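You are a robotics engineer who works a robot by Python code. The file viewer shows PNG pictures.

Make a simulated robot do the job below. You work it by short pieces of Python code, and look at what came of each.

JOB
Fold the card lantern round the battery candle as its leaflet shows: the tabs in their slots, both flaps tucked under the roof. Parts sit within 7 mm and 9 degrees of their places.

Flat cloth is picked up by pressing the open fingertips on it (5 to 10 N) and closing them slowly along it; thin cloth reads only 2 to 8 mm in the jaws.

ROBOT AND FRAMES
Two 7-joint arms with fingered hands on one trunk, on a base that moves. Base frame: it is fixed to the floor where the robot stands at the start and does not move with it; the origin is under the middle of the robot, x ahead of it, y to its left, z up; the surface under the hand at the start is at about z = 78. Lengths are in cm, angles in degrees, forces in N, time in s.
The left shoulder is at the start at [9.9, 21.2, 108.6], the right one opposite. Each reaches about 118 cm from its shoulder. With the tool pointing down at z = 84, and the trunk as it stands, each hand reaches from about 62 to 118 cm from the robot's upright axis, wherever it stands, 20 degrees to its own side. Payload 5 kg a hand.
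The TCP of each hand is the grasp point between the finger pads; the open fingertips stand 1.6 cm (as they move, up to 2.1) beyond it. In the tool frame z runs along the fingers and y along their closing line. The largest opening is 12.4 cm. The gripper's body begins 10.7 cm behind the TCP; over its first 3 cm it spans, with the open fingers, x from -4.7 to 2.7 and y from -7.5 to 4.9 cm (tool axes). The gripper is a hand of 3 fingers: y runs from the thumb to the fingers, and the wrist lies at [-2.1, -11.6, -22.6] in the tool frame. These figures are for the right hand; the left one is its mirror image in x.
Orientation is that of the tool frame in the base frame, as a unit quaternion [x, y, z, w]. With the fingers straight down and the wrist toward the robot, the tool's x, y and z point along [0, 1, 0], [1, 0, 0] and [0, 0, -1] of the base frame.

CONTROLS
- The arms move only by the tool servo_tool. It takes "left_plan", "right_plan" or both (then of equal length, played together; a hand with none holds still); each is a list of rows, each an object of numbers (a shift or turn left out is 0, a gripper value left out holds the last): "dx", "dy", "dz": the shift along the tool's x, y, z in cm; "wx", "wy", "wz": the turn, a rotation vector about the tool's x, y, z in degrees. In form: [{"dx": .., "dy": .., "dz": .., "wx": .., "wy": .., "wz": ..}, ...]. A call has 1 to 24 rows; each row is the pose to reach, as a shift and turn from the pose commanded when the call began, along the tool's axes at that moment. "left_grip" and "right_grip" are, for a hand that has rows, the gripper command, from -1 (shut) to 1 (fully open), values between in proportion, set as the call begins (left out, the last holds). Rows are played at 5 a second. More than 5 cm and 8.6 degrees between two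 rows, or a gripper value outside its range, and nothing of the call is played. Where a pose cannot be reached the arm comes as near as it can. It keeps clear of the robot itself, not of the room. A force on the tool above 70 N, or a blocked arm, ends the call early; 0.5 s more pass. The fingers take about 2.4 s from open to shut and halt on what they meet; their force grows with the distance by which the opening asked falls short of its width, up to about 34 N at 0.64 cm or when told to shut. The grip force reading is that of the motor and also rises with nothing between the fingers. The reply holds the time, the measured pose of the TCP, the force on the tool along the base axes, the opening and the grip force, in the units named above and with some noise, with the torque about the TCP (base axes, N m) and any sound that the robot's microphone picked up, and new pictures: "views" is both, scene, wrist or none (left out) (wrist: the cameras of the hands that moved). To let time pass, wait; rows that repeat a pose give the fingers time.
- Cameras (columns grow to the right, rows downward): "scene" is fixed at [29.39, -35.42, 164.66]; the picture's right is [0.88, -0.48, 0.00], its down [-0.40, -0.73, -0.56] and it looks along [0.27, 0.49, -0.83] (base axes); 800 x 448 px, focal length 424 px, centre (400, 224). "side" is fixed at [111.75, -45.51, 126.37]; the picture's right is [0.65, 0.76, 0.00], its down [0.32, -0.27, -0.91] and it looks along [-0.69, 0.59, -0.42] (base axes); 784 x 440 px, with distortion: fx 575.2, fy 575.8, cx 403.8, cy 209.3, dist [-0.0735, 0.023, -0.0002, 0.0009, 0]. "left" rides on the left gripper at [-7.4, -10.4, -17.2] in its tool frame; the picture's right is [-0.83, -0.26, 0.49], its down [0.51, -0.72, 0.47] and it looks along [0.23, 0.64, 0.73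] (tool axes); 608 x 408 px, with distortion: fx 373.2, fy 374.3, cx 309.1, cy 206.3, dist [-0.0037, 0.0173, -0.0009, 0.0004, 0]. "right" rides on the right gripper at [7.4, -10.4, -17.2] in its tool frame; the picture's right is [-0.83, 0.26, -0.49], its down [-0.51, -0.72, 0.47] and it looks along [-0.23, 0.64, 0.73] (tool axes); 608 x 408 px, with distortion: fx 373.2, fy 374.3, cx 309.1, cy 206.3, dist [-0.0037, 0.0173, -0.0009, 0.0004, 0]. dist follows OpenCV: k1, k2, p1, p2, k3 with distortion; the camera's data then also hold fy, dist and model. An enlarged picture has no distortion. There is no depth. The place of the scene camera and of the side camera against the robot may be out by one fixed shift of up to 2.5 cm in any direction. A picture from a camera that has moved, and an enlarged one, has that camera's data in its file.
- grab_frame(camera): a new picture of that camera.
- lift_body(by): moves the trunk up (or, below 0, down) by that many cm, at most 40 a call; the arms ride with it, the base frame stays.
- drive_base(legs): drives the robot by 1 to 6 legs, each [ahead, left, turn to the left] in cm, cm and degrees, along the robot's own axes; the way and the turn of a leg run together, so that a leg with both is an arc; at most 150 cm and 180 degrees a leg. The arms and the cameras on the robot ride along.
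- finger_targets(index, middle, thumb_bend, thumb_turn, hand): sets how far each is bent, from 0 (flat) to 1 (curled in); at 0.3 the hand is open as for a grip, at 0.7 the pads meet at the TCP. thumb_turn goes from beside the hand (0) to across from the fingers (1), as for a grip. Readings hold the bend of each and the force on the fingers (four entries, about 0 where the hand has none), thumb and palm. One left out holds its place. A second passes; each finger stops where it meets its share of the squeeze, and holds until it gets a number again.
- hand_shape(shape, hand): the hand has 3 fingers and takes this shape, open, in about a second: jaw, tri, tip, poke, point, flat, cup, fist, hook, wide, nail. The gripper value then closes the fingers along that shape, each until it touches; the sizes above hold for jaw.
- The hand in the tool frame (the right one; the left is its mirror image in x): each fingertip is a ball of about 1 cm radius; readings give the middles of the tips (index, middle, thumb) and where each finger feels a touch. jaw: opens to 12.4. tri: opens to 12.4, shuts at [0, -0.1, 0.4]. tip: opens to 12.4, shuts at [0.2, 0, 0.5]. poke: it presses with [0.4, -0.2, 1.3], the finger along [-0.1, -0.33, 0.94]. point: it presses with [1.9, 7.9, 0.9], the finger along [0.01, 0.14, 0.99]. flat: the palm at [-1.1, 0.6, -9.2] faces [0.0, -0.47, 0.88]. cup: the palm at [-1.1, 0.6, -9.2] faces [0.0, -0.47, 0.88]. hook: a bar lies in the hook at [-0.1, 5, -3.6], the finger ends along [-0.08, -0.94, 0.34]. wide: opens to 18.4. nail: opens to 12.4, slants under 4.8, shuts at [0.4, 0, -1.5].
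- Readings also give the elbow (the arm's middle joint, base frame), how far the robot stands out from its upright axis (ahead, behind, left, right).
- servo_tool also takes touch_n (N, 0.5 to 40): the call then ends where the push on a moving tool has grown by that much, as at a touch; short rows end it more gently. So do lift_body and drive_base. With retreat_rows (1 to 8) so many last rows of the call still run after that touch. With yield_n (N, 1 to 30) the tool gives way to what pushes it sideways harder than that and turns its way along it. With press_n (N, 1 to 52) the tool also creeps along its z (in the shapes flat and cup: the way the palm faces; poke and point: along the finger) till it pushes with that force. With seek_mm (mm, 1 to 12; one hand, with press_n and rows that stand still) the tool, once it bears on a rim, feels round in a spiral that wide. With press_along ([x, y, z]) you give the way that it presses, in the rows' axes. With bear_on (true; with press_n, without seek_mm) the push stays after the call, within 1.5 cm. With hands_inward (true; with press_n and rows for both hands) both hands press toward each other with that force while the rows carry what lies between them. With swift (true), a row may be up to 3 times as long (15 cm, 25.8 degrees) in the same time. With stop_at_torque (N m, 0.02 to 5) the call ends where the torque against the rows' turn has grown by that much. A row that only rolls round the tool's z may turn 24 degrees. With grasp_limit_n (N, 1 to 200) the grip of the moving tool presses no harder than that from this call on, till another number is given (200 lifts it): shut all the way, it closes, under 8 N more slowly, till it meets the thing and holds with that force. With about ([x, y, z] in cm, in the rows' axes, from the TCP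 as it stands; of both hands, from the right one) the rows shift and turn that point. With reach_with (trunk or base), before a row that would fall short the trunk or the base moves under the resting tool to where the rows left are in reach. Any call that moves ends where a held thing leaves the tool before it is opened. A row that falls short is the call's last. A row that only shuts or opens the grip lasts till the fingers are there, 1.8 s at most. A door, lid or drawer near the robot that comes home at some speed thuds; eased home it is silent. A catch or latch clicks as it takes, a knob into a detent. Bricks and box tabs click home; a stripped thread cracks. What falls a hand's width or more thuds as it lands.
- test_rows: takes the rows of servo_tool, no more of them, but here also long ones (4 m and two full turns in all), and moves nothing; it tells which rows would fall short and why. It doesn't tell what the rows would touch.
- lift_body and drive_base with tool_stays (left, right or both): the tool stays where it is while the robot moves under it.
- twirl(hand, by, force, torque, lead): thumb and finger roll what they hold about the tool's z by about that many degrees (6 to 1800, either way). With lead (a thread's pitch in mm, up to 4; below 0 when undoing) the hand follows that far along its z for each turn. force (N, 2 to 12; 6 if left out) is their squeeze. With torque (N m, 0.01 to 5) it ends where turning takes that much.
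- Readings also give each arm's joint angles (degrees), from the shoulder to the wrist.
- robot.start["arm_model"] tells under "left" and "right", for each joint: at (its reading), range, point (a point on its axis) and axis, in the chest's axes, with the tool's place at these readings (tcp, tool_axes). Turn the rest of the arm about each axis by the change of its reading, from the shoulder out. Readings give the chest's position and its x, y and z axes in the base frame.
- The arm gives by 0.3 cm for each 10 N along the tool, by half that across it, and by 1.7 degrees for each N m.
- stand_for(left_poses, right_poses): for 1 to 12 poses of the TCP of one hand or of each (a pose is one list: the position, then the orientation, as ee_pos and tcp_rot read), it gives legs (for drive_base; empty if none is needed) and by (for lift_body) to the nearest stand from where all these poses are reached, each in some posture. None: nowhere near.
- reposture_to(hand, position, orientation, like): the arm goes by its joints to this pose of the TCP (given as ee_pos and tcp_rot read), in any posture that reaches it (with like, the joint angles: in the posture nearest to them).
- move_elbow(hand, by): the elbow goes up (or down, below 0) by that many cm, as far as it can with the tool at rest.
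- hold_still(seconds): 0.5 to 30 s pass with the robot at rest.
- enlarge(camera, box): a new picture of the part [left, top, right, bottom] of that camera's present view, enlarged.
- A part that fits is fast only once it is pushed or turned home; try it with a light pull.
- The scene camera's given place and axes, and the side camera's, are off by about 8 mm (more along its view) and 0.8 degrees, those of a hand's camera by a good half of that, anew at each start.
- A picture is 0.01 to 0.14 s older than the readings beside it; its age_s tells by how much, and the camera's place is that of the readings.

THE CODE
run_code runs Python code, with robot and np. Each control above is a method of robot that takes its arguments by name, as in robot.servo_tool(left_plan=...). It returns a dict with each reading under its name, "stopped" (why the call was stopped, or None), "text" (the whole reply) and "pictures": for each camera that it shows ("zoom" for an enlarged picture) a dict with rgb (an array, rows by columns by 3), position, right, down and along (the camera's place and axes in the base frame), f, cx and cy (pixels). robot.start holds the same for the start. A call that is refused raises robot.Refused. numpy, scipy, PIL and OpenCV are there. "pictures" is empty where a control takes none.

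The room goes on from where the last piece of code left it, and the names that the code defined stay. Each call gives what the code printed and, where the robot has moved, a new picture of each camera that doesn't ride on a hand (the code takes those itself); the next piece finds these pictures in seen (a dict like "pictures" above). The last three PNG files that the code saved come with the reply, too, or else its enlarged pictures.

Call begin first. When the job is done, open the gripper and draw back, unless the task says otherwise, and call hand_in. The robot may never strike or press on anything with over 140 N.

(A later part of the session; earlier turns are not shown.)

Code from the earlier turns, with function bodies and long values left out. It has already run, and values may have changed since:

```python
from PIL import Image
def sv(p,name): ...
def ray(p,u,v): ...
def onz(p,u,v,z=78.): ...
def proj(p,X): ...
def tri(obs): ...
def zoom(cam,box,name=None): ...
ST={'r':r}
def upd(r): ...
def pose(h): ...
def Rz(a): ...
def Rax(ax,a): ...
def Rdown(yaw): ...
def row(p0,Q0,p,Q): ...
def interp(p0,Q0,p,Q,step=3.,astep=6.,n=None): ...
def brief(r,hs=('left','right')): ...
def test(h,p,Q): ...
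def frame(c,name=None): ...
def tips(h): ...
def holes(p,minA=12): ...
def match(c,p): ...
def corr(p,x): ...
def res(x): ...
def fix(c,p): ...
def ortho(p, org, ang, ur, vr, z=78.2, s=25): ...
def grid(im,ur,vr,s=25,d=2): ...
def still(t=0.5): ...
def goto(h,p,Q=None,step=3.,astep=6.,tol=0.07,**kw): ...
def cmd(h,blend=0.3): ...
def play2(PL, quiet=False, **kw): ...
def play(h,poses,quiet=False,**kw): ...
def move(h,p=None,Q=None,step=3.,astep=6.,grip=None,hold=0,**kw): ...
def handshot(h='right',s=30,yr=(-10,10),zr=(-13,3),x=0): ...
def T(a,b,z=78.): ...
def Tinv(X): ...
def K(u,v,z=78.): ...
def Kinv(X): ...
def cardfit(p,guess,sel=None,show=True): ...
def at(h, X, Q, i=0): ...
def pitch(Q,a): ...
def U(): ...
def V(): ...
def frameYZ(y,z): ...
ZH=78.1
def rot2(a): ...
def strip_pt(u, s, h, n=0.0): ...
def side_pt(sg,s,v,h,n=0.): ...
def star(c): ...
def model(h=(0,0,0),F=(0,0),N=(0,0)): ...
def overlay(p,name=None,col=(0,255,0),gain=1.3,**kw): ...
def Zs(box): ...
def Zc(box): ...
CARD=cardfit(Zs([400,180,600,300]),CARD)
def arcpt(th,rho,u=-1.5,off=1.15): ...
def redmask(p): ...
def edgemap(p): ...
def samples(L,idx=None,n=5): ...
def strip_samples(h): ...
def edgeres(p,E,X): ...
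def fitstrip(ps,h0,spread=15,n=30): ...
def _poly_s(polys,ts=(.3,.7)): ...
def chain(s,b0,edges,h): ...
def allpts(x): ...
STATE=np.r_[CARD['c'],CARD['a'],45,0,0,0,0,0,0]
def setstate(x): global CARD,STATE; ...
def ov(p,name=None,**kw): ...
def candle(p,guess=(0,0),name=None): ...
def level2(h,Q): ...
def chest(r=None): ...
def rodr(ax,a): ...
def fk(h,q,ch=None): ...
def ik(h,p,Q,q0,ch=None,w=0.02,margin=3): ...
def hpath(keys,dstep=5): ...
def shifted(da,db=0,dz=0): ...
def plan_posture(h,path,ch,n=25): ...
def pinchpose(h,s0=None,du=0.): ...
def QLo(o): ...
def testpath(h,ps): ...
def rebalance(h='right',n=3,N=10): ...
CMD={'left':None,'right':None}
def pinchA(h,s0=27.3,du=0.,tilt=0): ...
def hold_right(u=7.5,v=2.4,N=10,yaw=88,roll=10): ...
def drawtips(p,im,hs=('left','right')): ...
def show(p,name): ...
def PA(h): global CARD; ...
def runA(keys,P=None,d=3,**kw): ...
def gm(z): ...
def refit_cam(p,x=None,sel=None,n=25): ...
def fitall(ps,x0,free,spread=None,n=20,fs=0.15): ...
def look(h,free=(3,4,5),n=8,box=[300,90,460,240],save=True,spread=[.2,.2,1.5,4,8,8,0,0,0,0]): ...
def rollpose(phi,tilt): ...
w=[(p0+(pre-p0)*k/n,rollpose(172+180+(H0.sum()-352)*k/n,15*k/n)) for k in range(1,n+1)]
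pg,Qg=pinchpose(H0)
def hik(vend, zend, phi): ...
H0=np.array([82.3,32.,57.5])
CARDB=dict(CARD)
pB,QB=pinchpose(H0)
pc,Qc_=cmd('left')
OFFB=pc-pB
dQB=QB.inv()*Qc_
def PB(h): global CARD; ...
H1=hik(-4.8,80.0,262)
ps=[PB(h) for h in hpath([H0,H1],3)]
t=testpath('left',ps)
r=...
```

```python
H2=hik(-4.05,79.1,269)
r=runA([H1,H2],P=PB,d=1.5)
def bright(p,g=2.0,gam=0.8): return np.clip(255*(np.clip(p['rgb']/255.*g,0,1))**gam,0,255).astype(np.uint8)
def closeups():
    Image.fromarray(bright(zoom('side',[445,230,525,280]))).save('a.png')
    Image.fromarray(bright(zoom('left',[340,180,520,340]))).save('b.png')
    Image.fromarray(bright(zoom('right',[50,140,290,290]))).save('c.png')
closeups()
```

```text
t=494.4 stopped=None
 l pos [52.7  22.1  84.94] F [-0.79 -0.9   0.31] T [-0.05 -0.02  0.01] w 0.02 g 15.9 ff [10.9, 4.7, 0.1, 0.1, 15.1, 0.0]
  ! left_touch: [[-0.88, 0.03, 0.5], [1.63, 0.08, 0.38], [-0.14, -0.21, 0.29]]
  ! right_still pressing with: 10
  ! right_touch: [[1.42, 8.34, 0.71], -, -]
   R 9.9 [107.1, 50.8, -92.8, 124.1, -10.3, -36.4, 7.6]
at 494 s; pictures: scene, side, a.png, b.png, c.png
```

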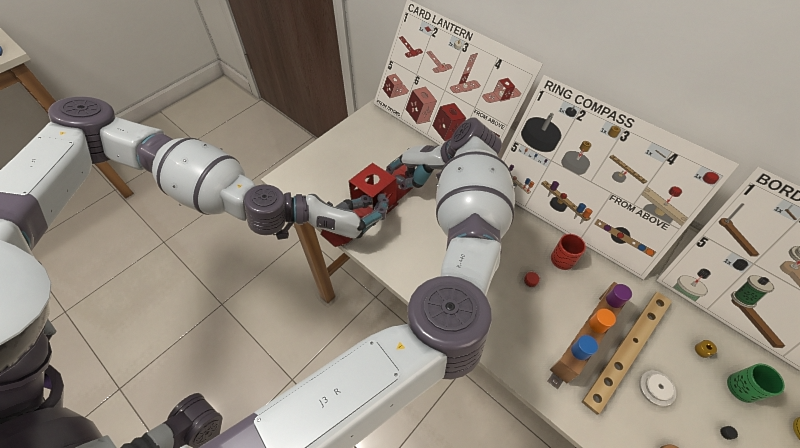

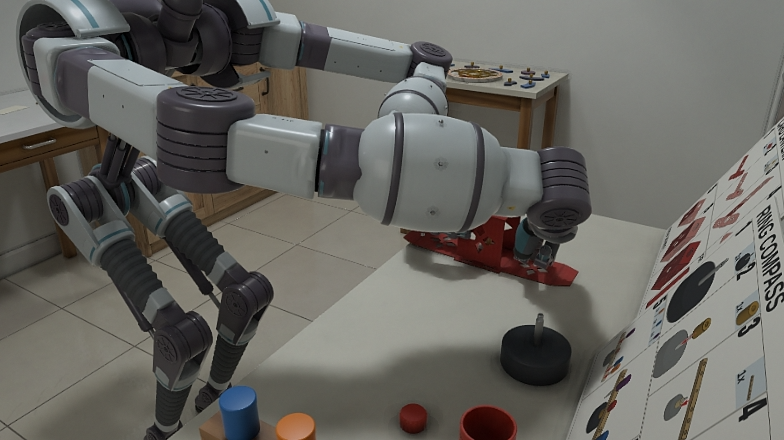

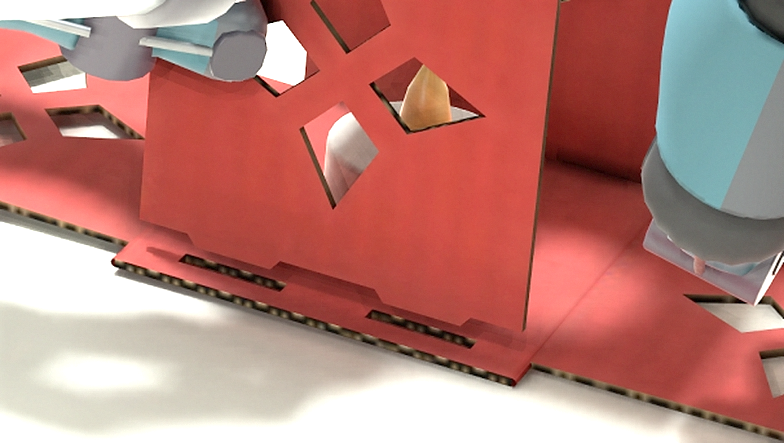

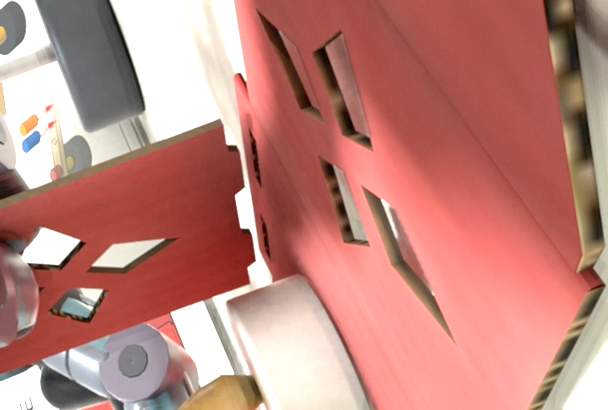

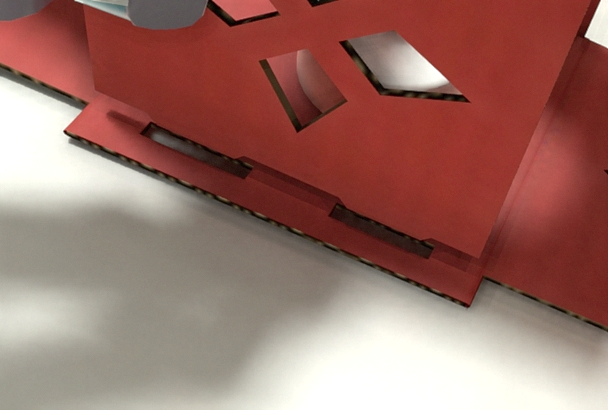

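```python
p,Q=cmd('left')
r=move('left',p+[0,0,-1.1],Q,step=0.1,touch_n=3.5)
print(r['text'][-300:] if r['stopped'] else '')
r=still(1); brief(r,('left',))
closeups()
```

```text
t=496.9 stopped=stopped in row 10 (left hand): the force on the tool changed by as much as was asked; the commanded pose now lies on the row's line, as far along as the tool got
 l pos [52.72 21.84 84.21] F [-1.1 -0.1  2.4] T [0.04 0.01 0.03] w 0.02 g 16.1 ff [9.9, 5.5, 0.0, 0.0, 15.2, 0.0]
  ! left_touch: [[-0.84, 0.0, 0.48], [1.65, 0.1, 0.38], [-0.08, -0.28, 0.29]]
  ! right_still pressing with: 10
  ! right_touch: [[1.59, 8.31, 0.66], -, -]
  ! heard: click, click
  ! stopped in row 10 (left hand): the force on the tool changed by as much as was asked; the commanded pose now lies on the row's line, as far along as the tool got
n: [-11.14, -3.66, 111.1]
chest axes: [[0.7688, 0.2708, -0.5793], [-0.3321, 0.9433, 0.0002], [0.5465, 0.1922, 0.8151]]
heard: click, click
stopped in row 10 (left hand): the force on the tool changed by as much as was asked; the commanded pose now lies on the row's line, as far along as the tool got
t=497.9 stopped=None
 l pos [52.73 21.85 84.21] F [-1.17 -0.68  1.35] T [ 0.01 -0.01 -0.04] w 0.02 g 15.8 ff [9.8, 5.5, 0.0, 0.0, 15.1, 0.0]
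  ! left_touch: [[-0.85, -0.04, 0.5], [1.62, 0.14, 0.43], [-0.08, -0.17, 0.24]]
  ! right_still pressing with: 10
  ! right_touch: [[1.43, 8.31, 0.7], -, -]
at 498 s; pictures: scene, side, a.png, b.png, c.png
```

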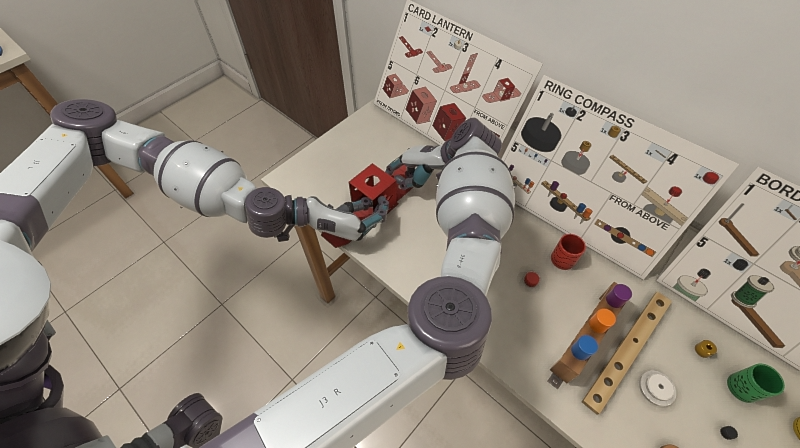

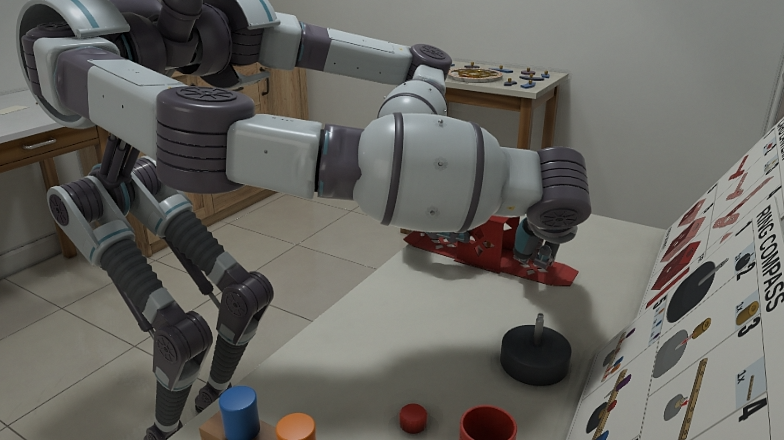

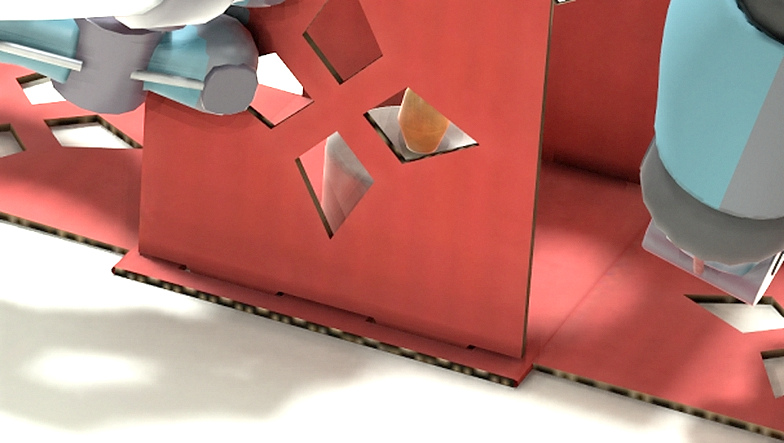

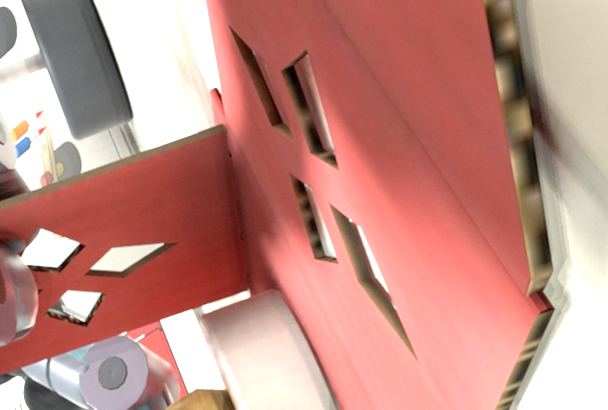

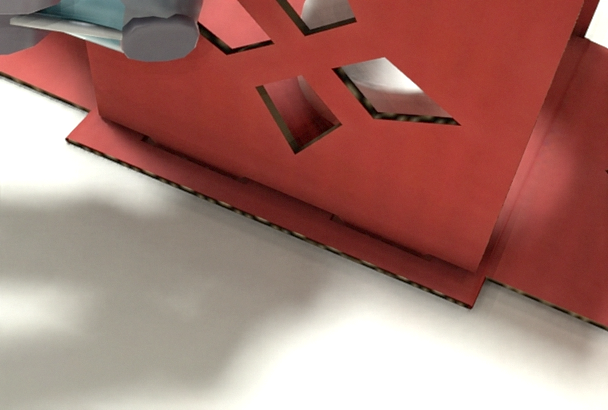

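```python
for g in (-0.9,-0.75,-0.55):
    r=move('left',grip=g,hold=4,quiet=True); print(g,r['left_gripper_width'],r['left_finger forces'],[l for l in r['text'].split('\n') if 'heard' in l])
p,Q=cmd('left'); r=move('left',p-5*U()+[0,0,0.5],Q,step=0.7,hold=1)
r=move('left',p-6*U()+[0,0,5],Q,step=1.5,hold=2,quiet=True)
pz,pr2,pl=look((90,90,90),free=range(6),n=6,spread=[.2,.2,1,3,3,3,0,0,0,0])
```

```text
-0.9 0.59 [0.0, 0.0, 0.0, 0.0, 0.1, 0.1] []
-0.75 1.48 [0.1, 0.1, 0.0, 0.0, 0.0, 0.0] []
-0.55 2.6 [0.0, 0.0, 0.0, 0.0, 0.1, 0.0] []
t=505.2 stopped=None
 l pos [48.04 20.46 84.76] F [ 1.5 -0.3  0.5] T [0.02 0.01 0.01] w 2.60 g 0.0 ff [0.0, 0.0, 0.0, 0.0, 0.0, 0.0]
  ! right_still pressing with: 10
  ! right_touch: [[1.48, 8.29, 0.69], -, -]
fit T [-2.7   3.75] ang 18.4 strip [89.85 90.54 83.95] far [0. 0.] near [0. 0.] cost 7.20
at 507 s; pictures: scene, side, a.png, b.png, c.png
```

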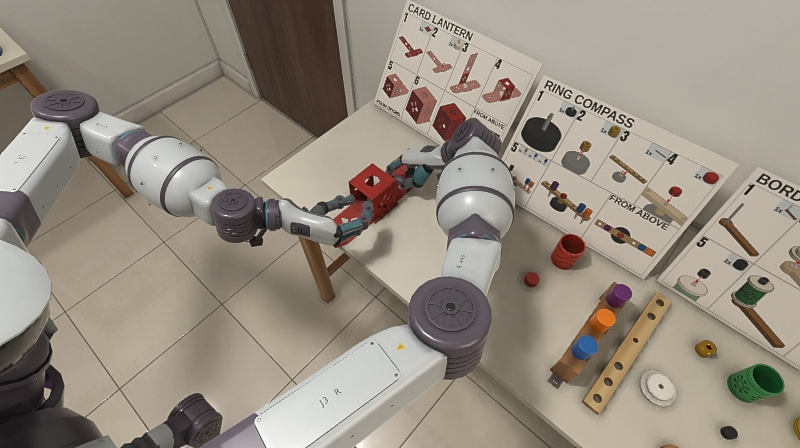

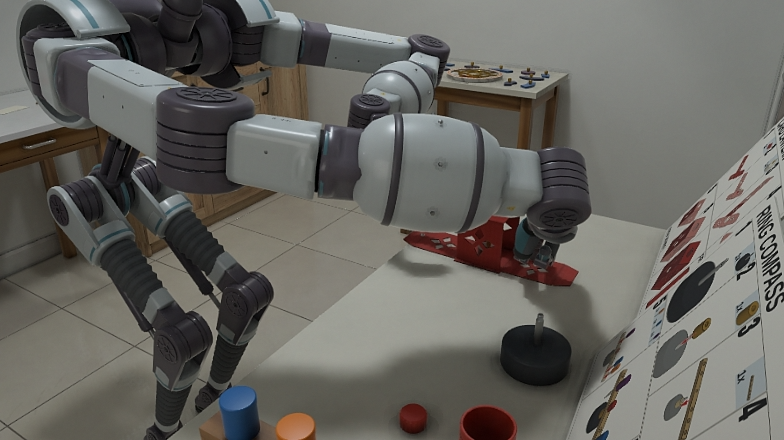

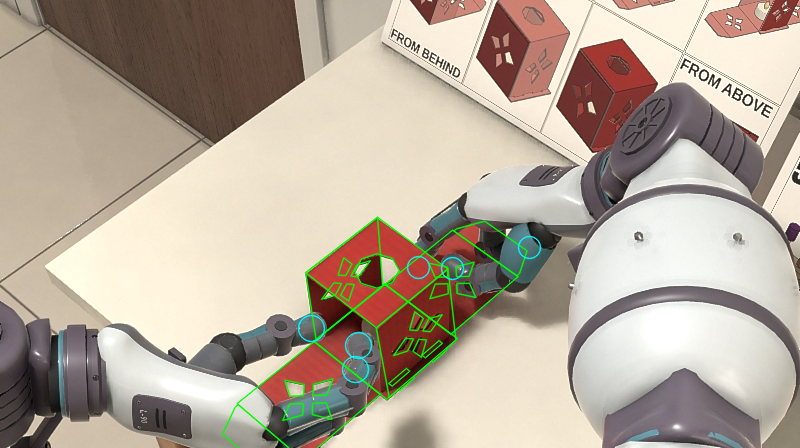

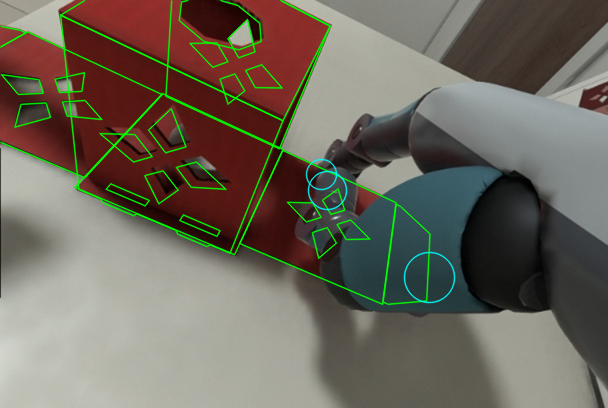

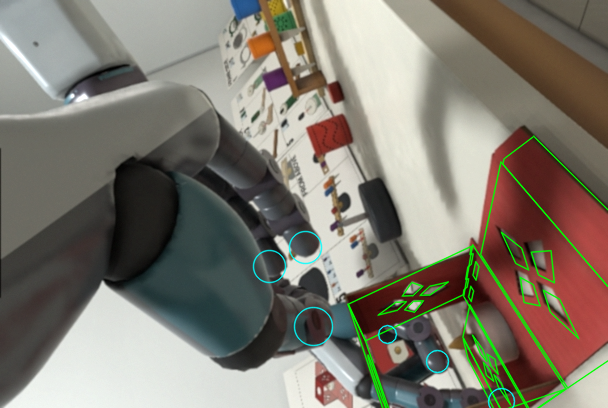

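```python
p,Q=pose('right'); CMD['right']=None
move('right',p+[0,0,1.2],Q,step=0.12,quiet=True)
move('right',p+[0,0,7]+2*U(),Q,step=1.5,quiet=True)
move('right',T(-8,-25,103),Rdown(50),step=2.5,astep=5,hold=2)
pz=Zc([320,140,440,250]); ps_=Zs([400,180,600,300])
x=STATE.copy(); x[3:6]=90
setstate(fitall([pz,ps_],x,range(3),n=5,spread=[.2,.2,1,3,3,3,2,2,2,2])); show(pz,'a.png'); show(ps_,'b.png')
Image.fromarray(bright(zoom('side',[440,195,540,280]),1.6)).save('c.png')
```

```text
t=513.9 stopped=None
 r pos [ 58.61  -1.64 103.03] F [ 0.03 -0.8   0.33] T [-0.01  0.01  0.  ] w 11.90 g 0.1 ff [0.0, 0.0, 0.1, 0.0, 0.0, 0.1]
fit T [-2.72  3.49] ang 16.8 strip [90. 90. 90.] far [0. 0.] near [0. 0.] cost 3.66
at 514 s; pictures: scene, side, a.png, b.png, c.png
```

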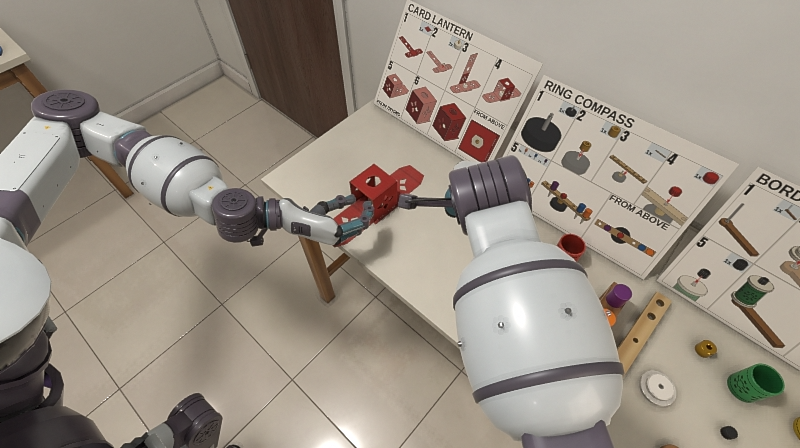

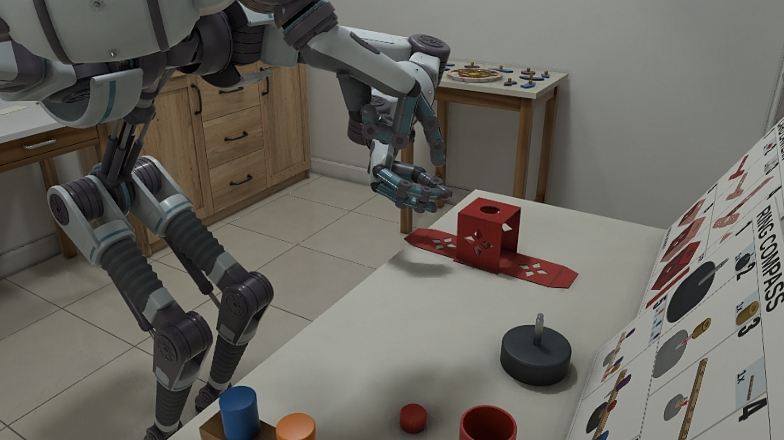

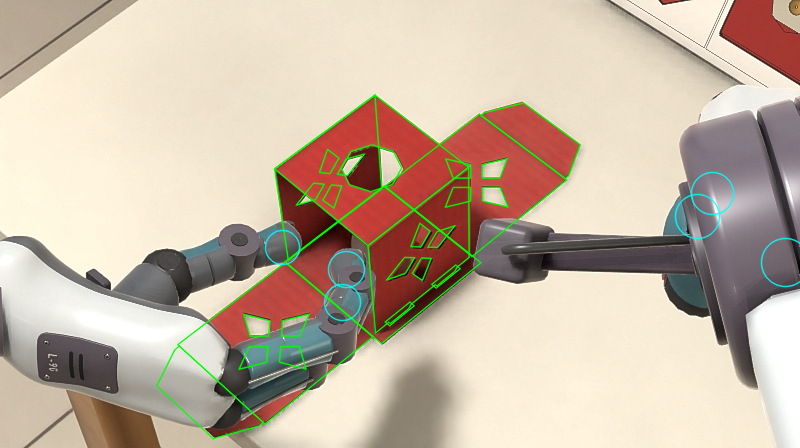

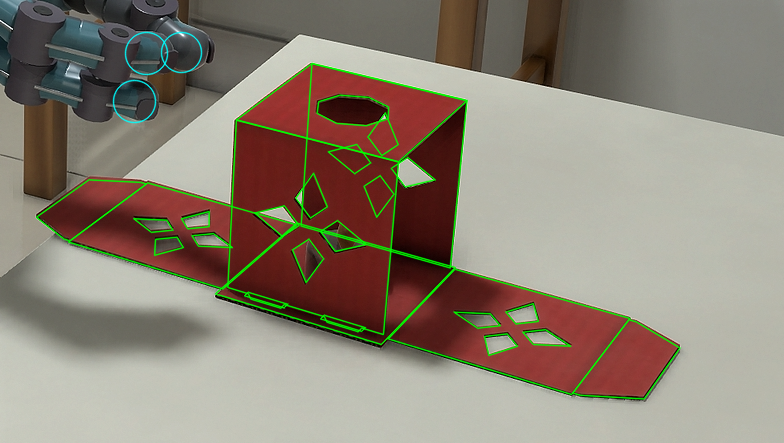

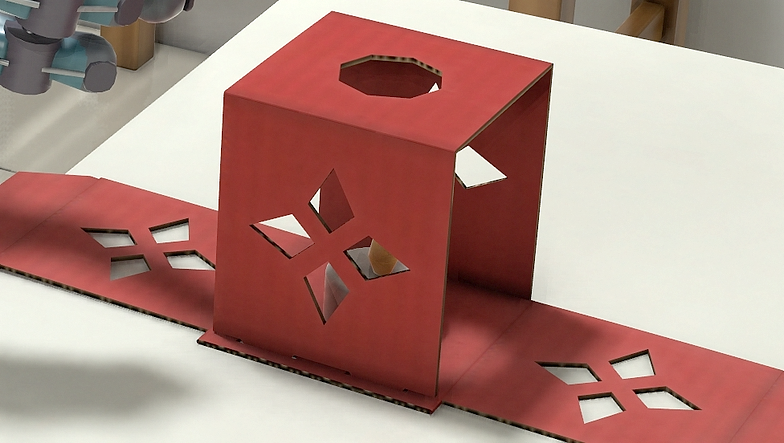

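```python
p,Q=cmd('left')
move('left',K(-8,14,100),Q,quiet=True)
move('left',K(-4,30,104),Rdown(-10),step=2.5,astep=5)
print(ST['r']['left_joint angles'])
upd(robot.hand_shape(shape='jaw',hand='right'))
move('right',K(-5,-8,93),Rdown(17),step=2.5,hold=3)
pr=frame('right'); y=refit_cam(pr,n=10); pr2=corr(pr,y); show(pr2,'a.png'); Image.fromarray(candle(pr2)).save('b.png')
a0=CARD['a']
for h,ys in (('right',np.linspace(a0+90,a0-90,13)),('left',np.linspace(a0-90,a0+90,13))):
    ps=[(K(0,0,98),Rdown(ys[0]))]+[(K(0,0,86.6),Rdown(y)) for y in ys]
    print(h,testpath(h,ps))
```

```text
t=520.7 stopped=None
 l pos [ 41.51  54.27 104.03] F [-0.9  0.  -0.5] T [-0.01  0.01 -0.01] w 2.64 g 0.1 ff [0.0, 0.0, 0.0, 0.1, 0.0, 0.0]
[148.2, 68.3, -98.0, 99.8, 98.6, -64.7, 3.1]
t=524.6 stopped=None
 r pos [51.77 17.7  92.8 ] F [0.17 0.24 0.1 ] T [ 0.   -0.02  0.02] w 11.80 g 0.1 ff [0.0, 0.0, 0.1, 0.0, 0.1, 0.1]
cam [-0.57 -0.23  1.24  0.2   0.18  0.24] cost 0.99
right every row is in reach
left left hand would fall short: row 8, 9, 10, 11, 12, 13, 14 (row 8: the arm would meet the other arm; short by 0.0 cm and 4.0 degrees; the last pose is in reach with the trunk moved by -5.0 cm; with reach_with the robot looks for a place from which the rows are in reach)
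at 525 s; pictures: scene, side, a.png, b.png
```

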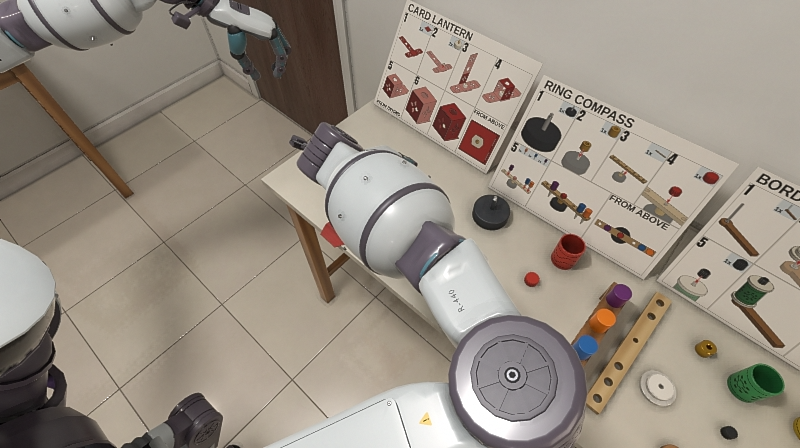

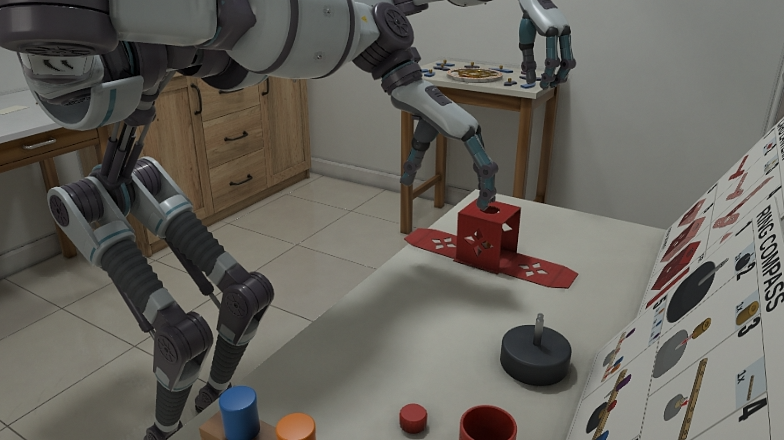

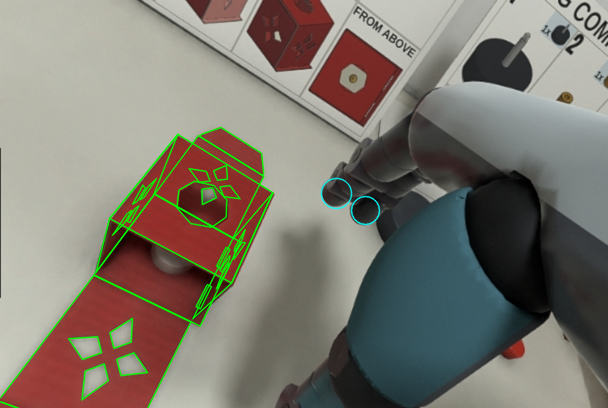

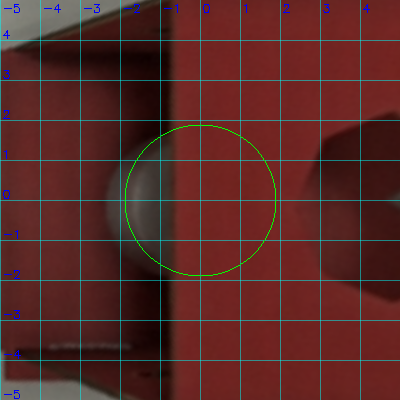

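```python
move('left',T(-10,52,106),Rdown(-10),quiet=True)
upd(robot.hand_shape(shape='tri',hand='right'))
a0=CARD['a']; Qr=Rdown(a0+90)
move('right',K(-3,-4,97),Rdown(a0+20),quiet=True)
move('right',K(0,0,95),Qr,step=2,astep=5,hold=2,quiet=True)
move('right',K(0,0,86.55),Qr,step=1,touch_n=3,hold=3)
print(Kinv(tips('right')))
r=move('right',grip=0.52,hold=6,grasp_limit_n=5)
print(Kinv(tips('right')))
show(Zs([420,150,580,290]),'a.png'); show(frame('right'),'b.png'); show(Zc([320,130,440,240]),'c.png')
```

```text
t=536.4 stopped=None
 r pos [54.11 26.38 86.79] F [ 0.22  0.11 -0.25] T [ 0.   -0.03 -0.01] w 11.78 g 0.1 ff [0.0, 0.1, 0.0, 0.0, 0.1, 0.0]
[[-1.25  6.98 86.39]
 [ 1.11  7.03 86.32]
 [-0.02 -7.42 86.52]]
t=539.2 stopped=None
 r pos [54.12 26.37 86.79] F [0.12 0.04 0.05] T [0.02 0.   0.02] w 9.69 g 0.2 ff [0.1, 0.0, 0.1, 0.0, 0.0, 0.1]
[[-1.21  5.42 86.33]
 [ 1.21  5.56 86.29]
 [ 0.02 -5.91 86.38]]
at 539 s; pictures: scene, side, a.png, b.png, c.png
```

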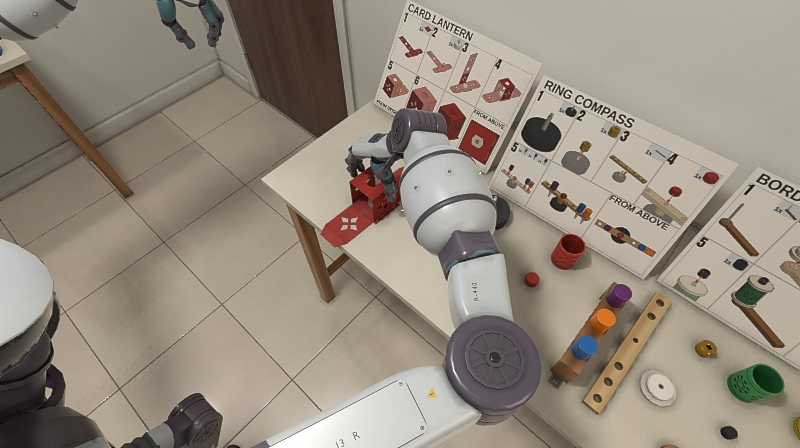

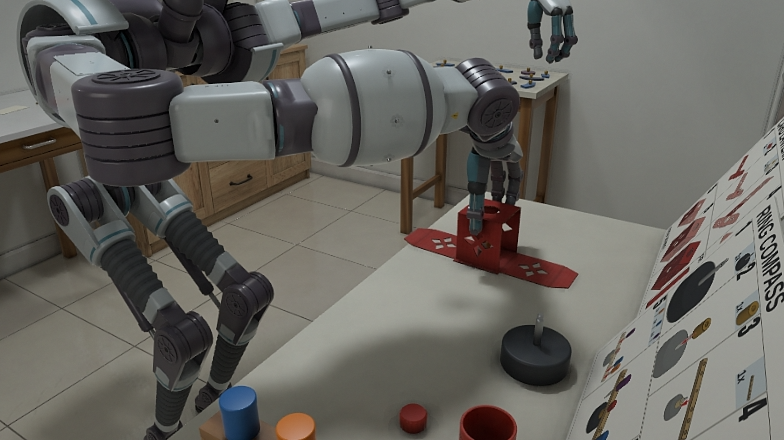

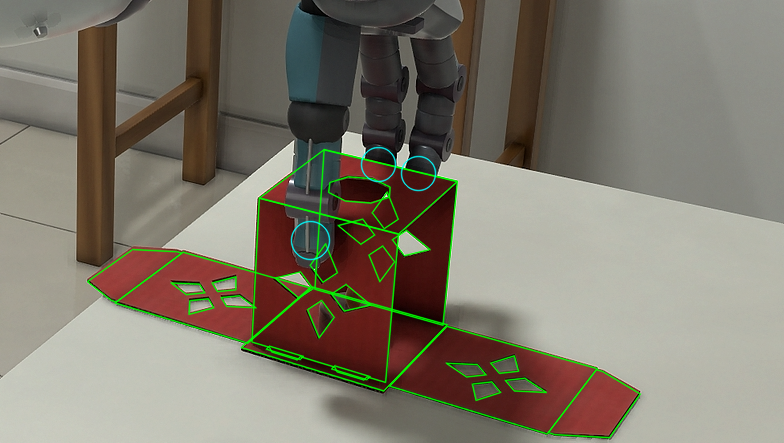

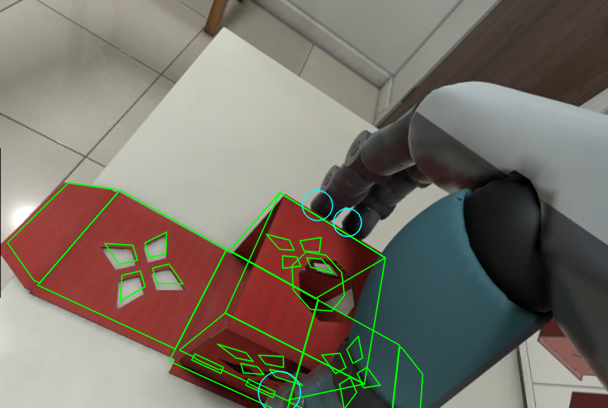

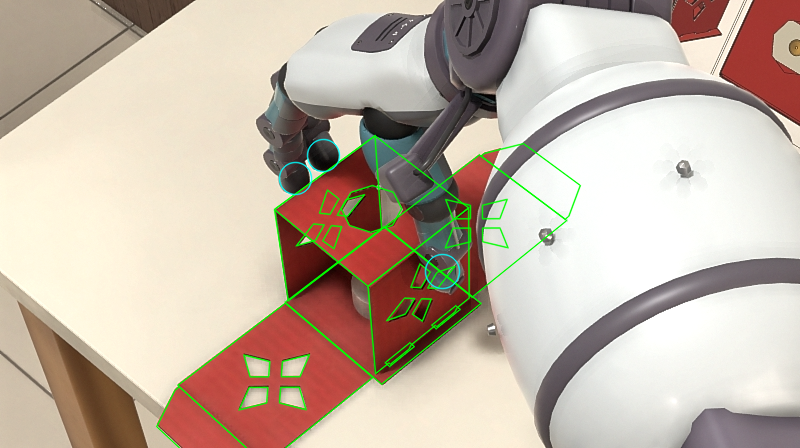

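```python
p,Q=cmd('right'); move('right',p+0.2*V()-[0,0,0.1],Q,hold=1,quiet=True)
for g in (0.42,0.33,0.24,0.15):
    r=move('right',grip=g,hold=5,grasp_limit_n=5,quiet=True); print(g,r['right_gripper_width'],r['right_finger forces'],r.get('right_touch'),r['right_mean force'],[l for l in r['text'].split('\n') if 'heard' in l])
    if r['right_finger forces'][4]>2.5: break
print(Kinv(tips('right')))
show(Zs([420,150,580,290]),'a.png'); show(frame('right'),'b.png')
```

```text
0.42 8.94 [0.1, 0.0, 0.1, 0.1, 0.1, 0.1] None [0.2, 0.21, 0.07] []
0.33 8.25 [0.1, 0.0, 0.1, 0.1, 0.0, 0.0] None [-0.16, -0.23, -0.04] []
0.24 7.79 [2.3, 2.2, 0.1, 0.1, 4.6, 0.1] [[1.23, 4.06, 0.52], [-1.18, 4.0, 0.56], [-0.04, -4.27, 0.29]] [-0.11, -0.03, 0.03] []
[[-1.19  4.78 86.03]
 [ 1.21  4.82 86.01]
 [ 0.1  -4.96 86.16]]
at 545 s; pictures: scene, side, a.png, b.png
```

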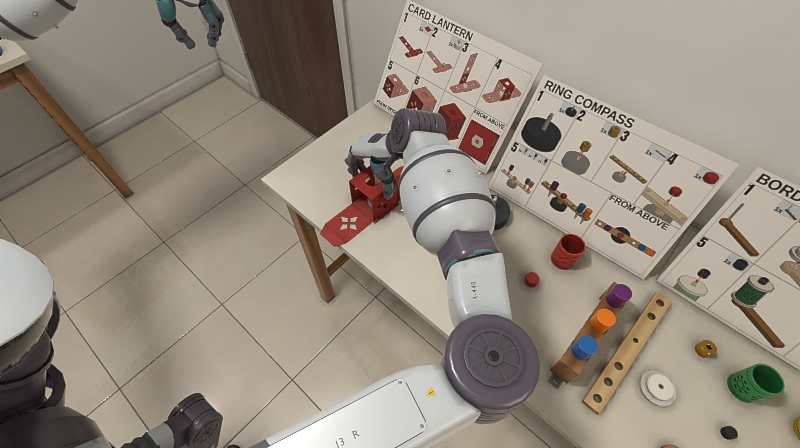

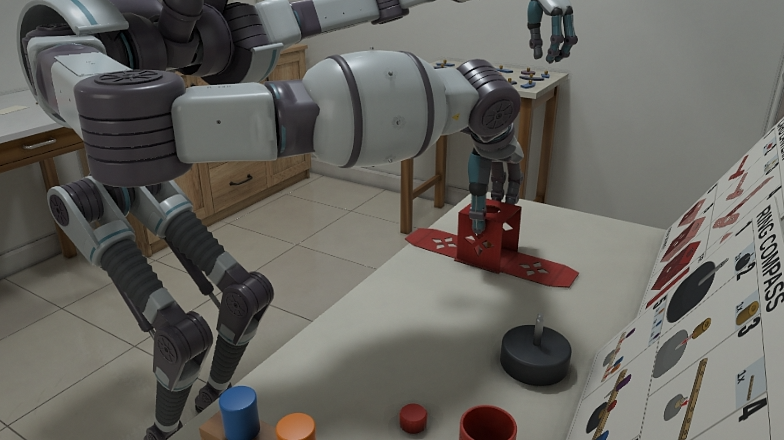

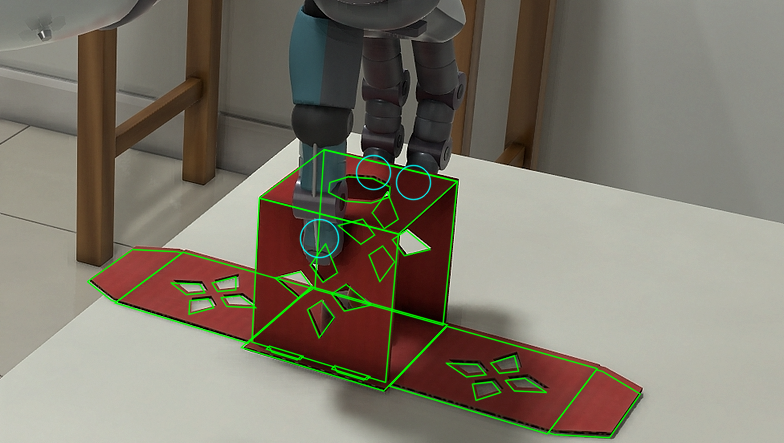

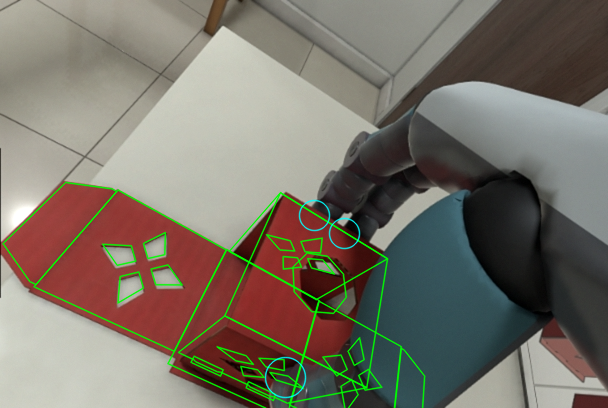

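```python
p,Q=cmd('right'); off=Kinv(p); a0=CARD['a']; c0_=CARD['c'].copy(); a1=19.3-180; c1=T(-6.2,2)[:2]
def carry(t,lift):
    a=a0+(a1-a0)*t; c=c0_+(c1-c0_)*t
    return np.r_[c,0]+Rz(a).apply([off[0],off[1],0])+[0,0,off[2]+lift],Rz(a-a0)*Q
ps=[carry(t,0.4) for t in np.linspace(0,1,61)[1:]]
t=testpath('right',ps); print(t)
if 'every' in t:
    r=move('right',p+[0,0,0.4],Q,step=0.1,hold=1,quiet=True)
    r=play('right',ps[:24]); print(r['right_joint angles'])
    show(Zs([400,140,620,300]),'a.png')
```

```text
every row is in reach
t=551.3 stopped=None
 r pos [52.88 25.54 86.97] F [-0.8  0.5  0.1] T [-0.01 -0.03  0.  ] w 7.94 g 5.2 ff [3.1, 2.1, 0.0, 0.0, 5.2, 0.1]
  ! right_touch: [[1.16, 3.98, 0.51], [-1.18, 4.08, 0.5], [0.15, -4.21, 0.34]]
[137.2, 27.3, -105.6, 104.5, 62.4, -61.7, 71.3]
at 551 s; pictures: scene, side, a.png
```

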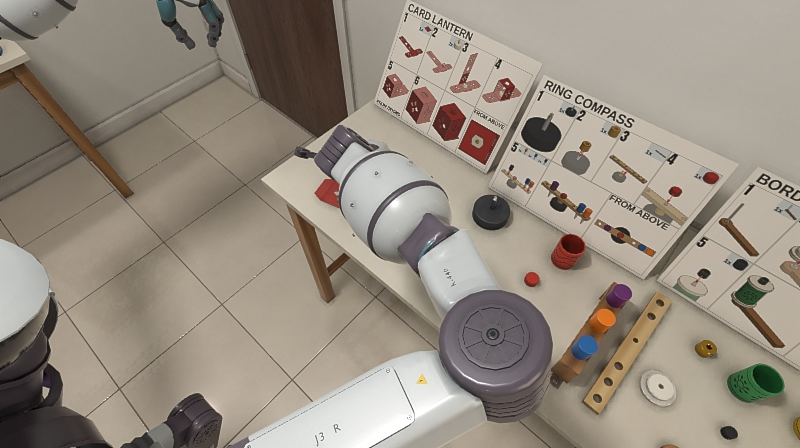

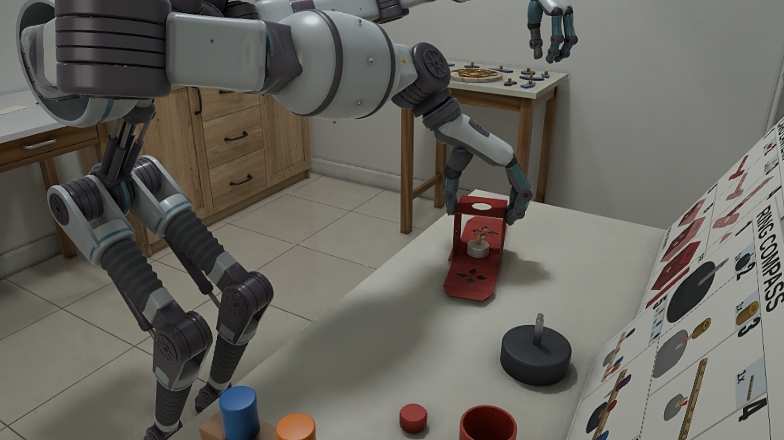

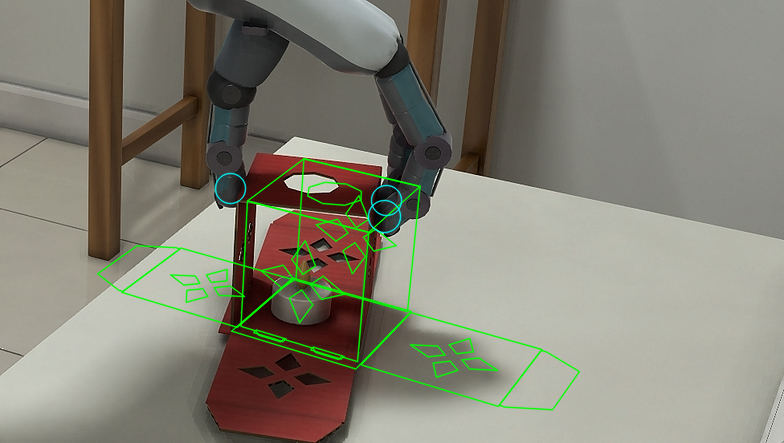

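```python
r=play('right',ps[24:]+[ps[-1]]*2); print(r['right_joint angles'])
p,Q=cmd('right')
r=move('right',p-[0,0,0.9],Q,step=0.08,touch_n=1.5)
r=still(); brief(r,('right',))
x=STATE.copy(); x[:3]=np.r_[c1,a1]; setstate(x)
pz=Zs([390,150,590,300]); setstate(fitall([pz],x,range(3),n=6,spread=[.4,.4,2,3,3,3,2,2,2,2])); show(pz,'a.png')
```

```text
t=559.7 stopped=None
 r pos [51.21 23.98 86.89] F [ 0.01 -0.02 -0.09] T [ 0.02  0.   -0.01] w 7.82 g 5.2 ff [3.3, 2.2, 0.0, 0.0, 5.5, 0.0]
  ! right_touch: [[1.13, 3.97, 0.5], [-1.18, 3.96, 0.49], [0.06, -4.21, 0.29]]
[132.9, 7.0, -102.3, 80.7, 87.8, -115.4, 160.6]
t=561.9 stopped=stopped in row 9 (right hand): the force on the tool changed by as much as was asked; the commanded pose now lies on the row's line, as far along as the tool got
 r pos [51.14 23.93 86.38] F [ 0.9 -0.4  0.1] T [-0.03 -0.03  0.  ] w 7.81 g 4.9 ff [3.3, 2.3, 0.0, 0.1, 5.5, 0.0]
  ! right_touch: [[1.23, 3.96, 0.52], [-1.2, 4.01, 0.52], [0.05, -4.24, 0.28]]
  ! stopped in row 9 (right hand): the force on the tool changed by as much as was asked; the commanded pose now lies on the row's line, as far along as the tool got
t=562.5 stopped=None
 r pos [51.25 24.03 86.43] F [-0.11 -0.25  0.56] T [-0.04 -0.07 -0.01] w 7.81 g 4.9 ff [3.3, 2.3, 0.0, 0.0, 5.5, 0.1]
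  ! right_touch: [[1.29, 3.93, 0.52], [-1.17, 3.98, 0.52], [0.01, -4.21, 0.33]]
fit T [-5.98  2.12] ang -161.1 strip [90. 90. 90.] far [0. 0.] near [0. 0.] cost 1.61
at 562 s; pictures: scene, side, a.png
```

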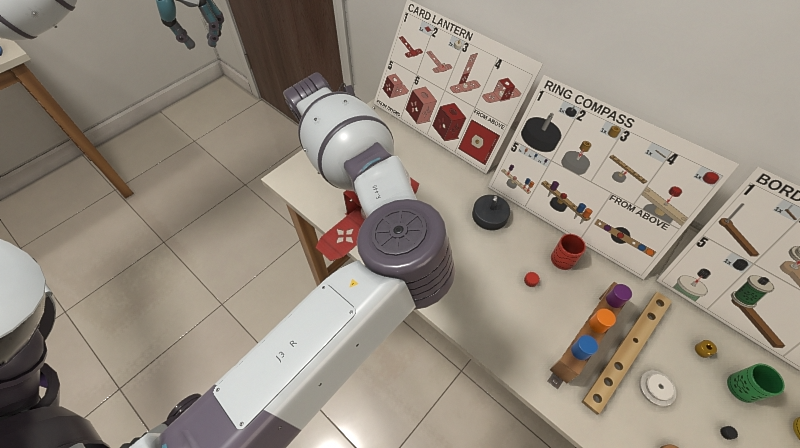

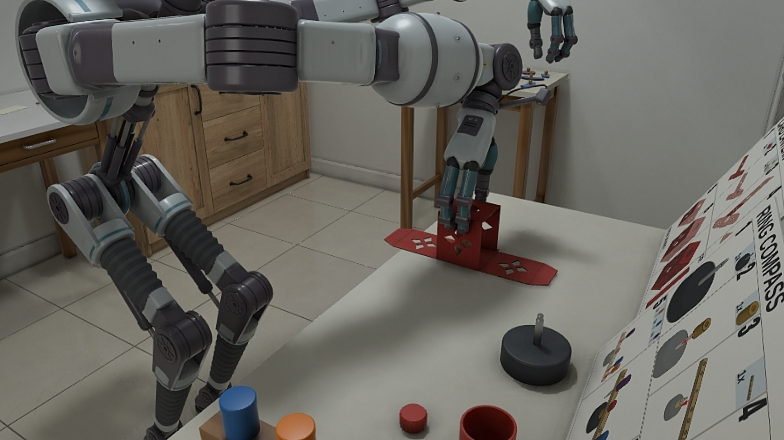

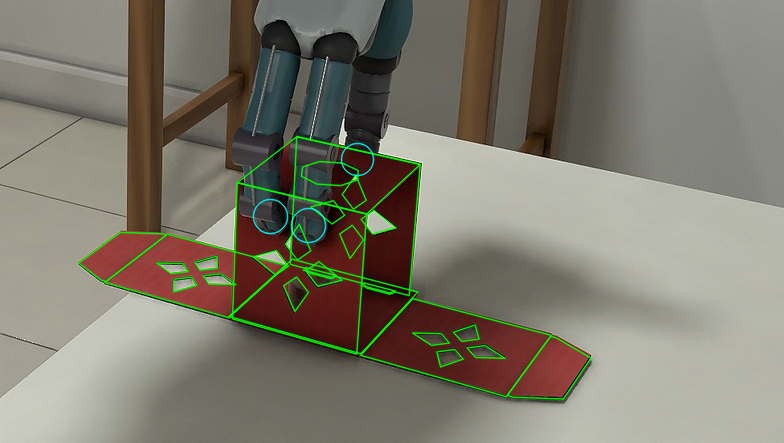

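```python
for g in (0.36,0.5,0.8):
    r=move('right',grip=g,hold=4,quiet=True); print(g,r['right_gripper_width'],r['right_finger forces'])
p,Q=cmd('right'); t=testpath('right',interp(p,Q,p+[0,0,5],Q,step=1)); print(t)
if 'every' in t:
    move('right',p+[0,0,5],Q,step=1,grasp_limit_n=200)
    move('right',T(-10,-4,97),Rdown(-30),step=2,astep=4,quiet=True)
    move('right',T(-16,-16,98),Rdown(19),step=2.5,astep=5,hold=2)
    pz=Zs([380,160,580,300]); pc_=Zc([310,160,430,270]); setstate(fitall([pz,pc_],STATE,range(3),n=4,spread=[.2,.2,1,3,3,3,2,2,2,2])); show(pz,'a.png'); show(pc_,'b.png'); show(fix('right',frame('right')),'c.png')
```

```text
0.36 8.46 [0.0, 0.0, 0.1, 0.1, 0.0, 0.0]
0.5 9.33 [0.0, 0.0, 0.0, 0.1, 0.0, 0.1]
0.8 11.25 [0.0, 0.0, 0.0, 0.0, 0.0, 0.1]
every row is in reach
t=568.5 stopped=None
 r pos [51.43 23.82 91.4 ] F [-0.8  0.5 -0.1] T [ 0.02 -0.01 -0.02] w 11.25 g 0.1 ff [0.1, 0.0, 0.0, 0.0, 0.1, 0.0]
t=573.9 stopped=None
 r pos [48.25  3.9  98.01] F [-0.28 -0.01 -0.22] T [-0.04  0.   -0.01] w 11.25 g 0.0 ff [0.0, 0.1, 0.1, 0.0, 0.1, 0.0]
fit T [-5.93  2.08] ang -161.0 strip [90. 90. 90.] far [0. 0.] near [0. 0.] cost 5.03
at 574 s; pictures: scene, side, a.png, b.png, c.png
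```

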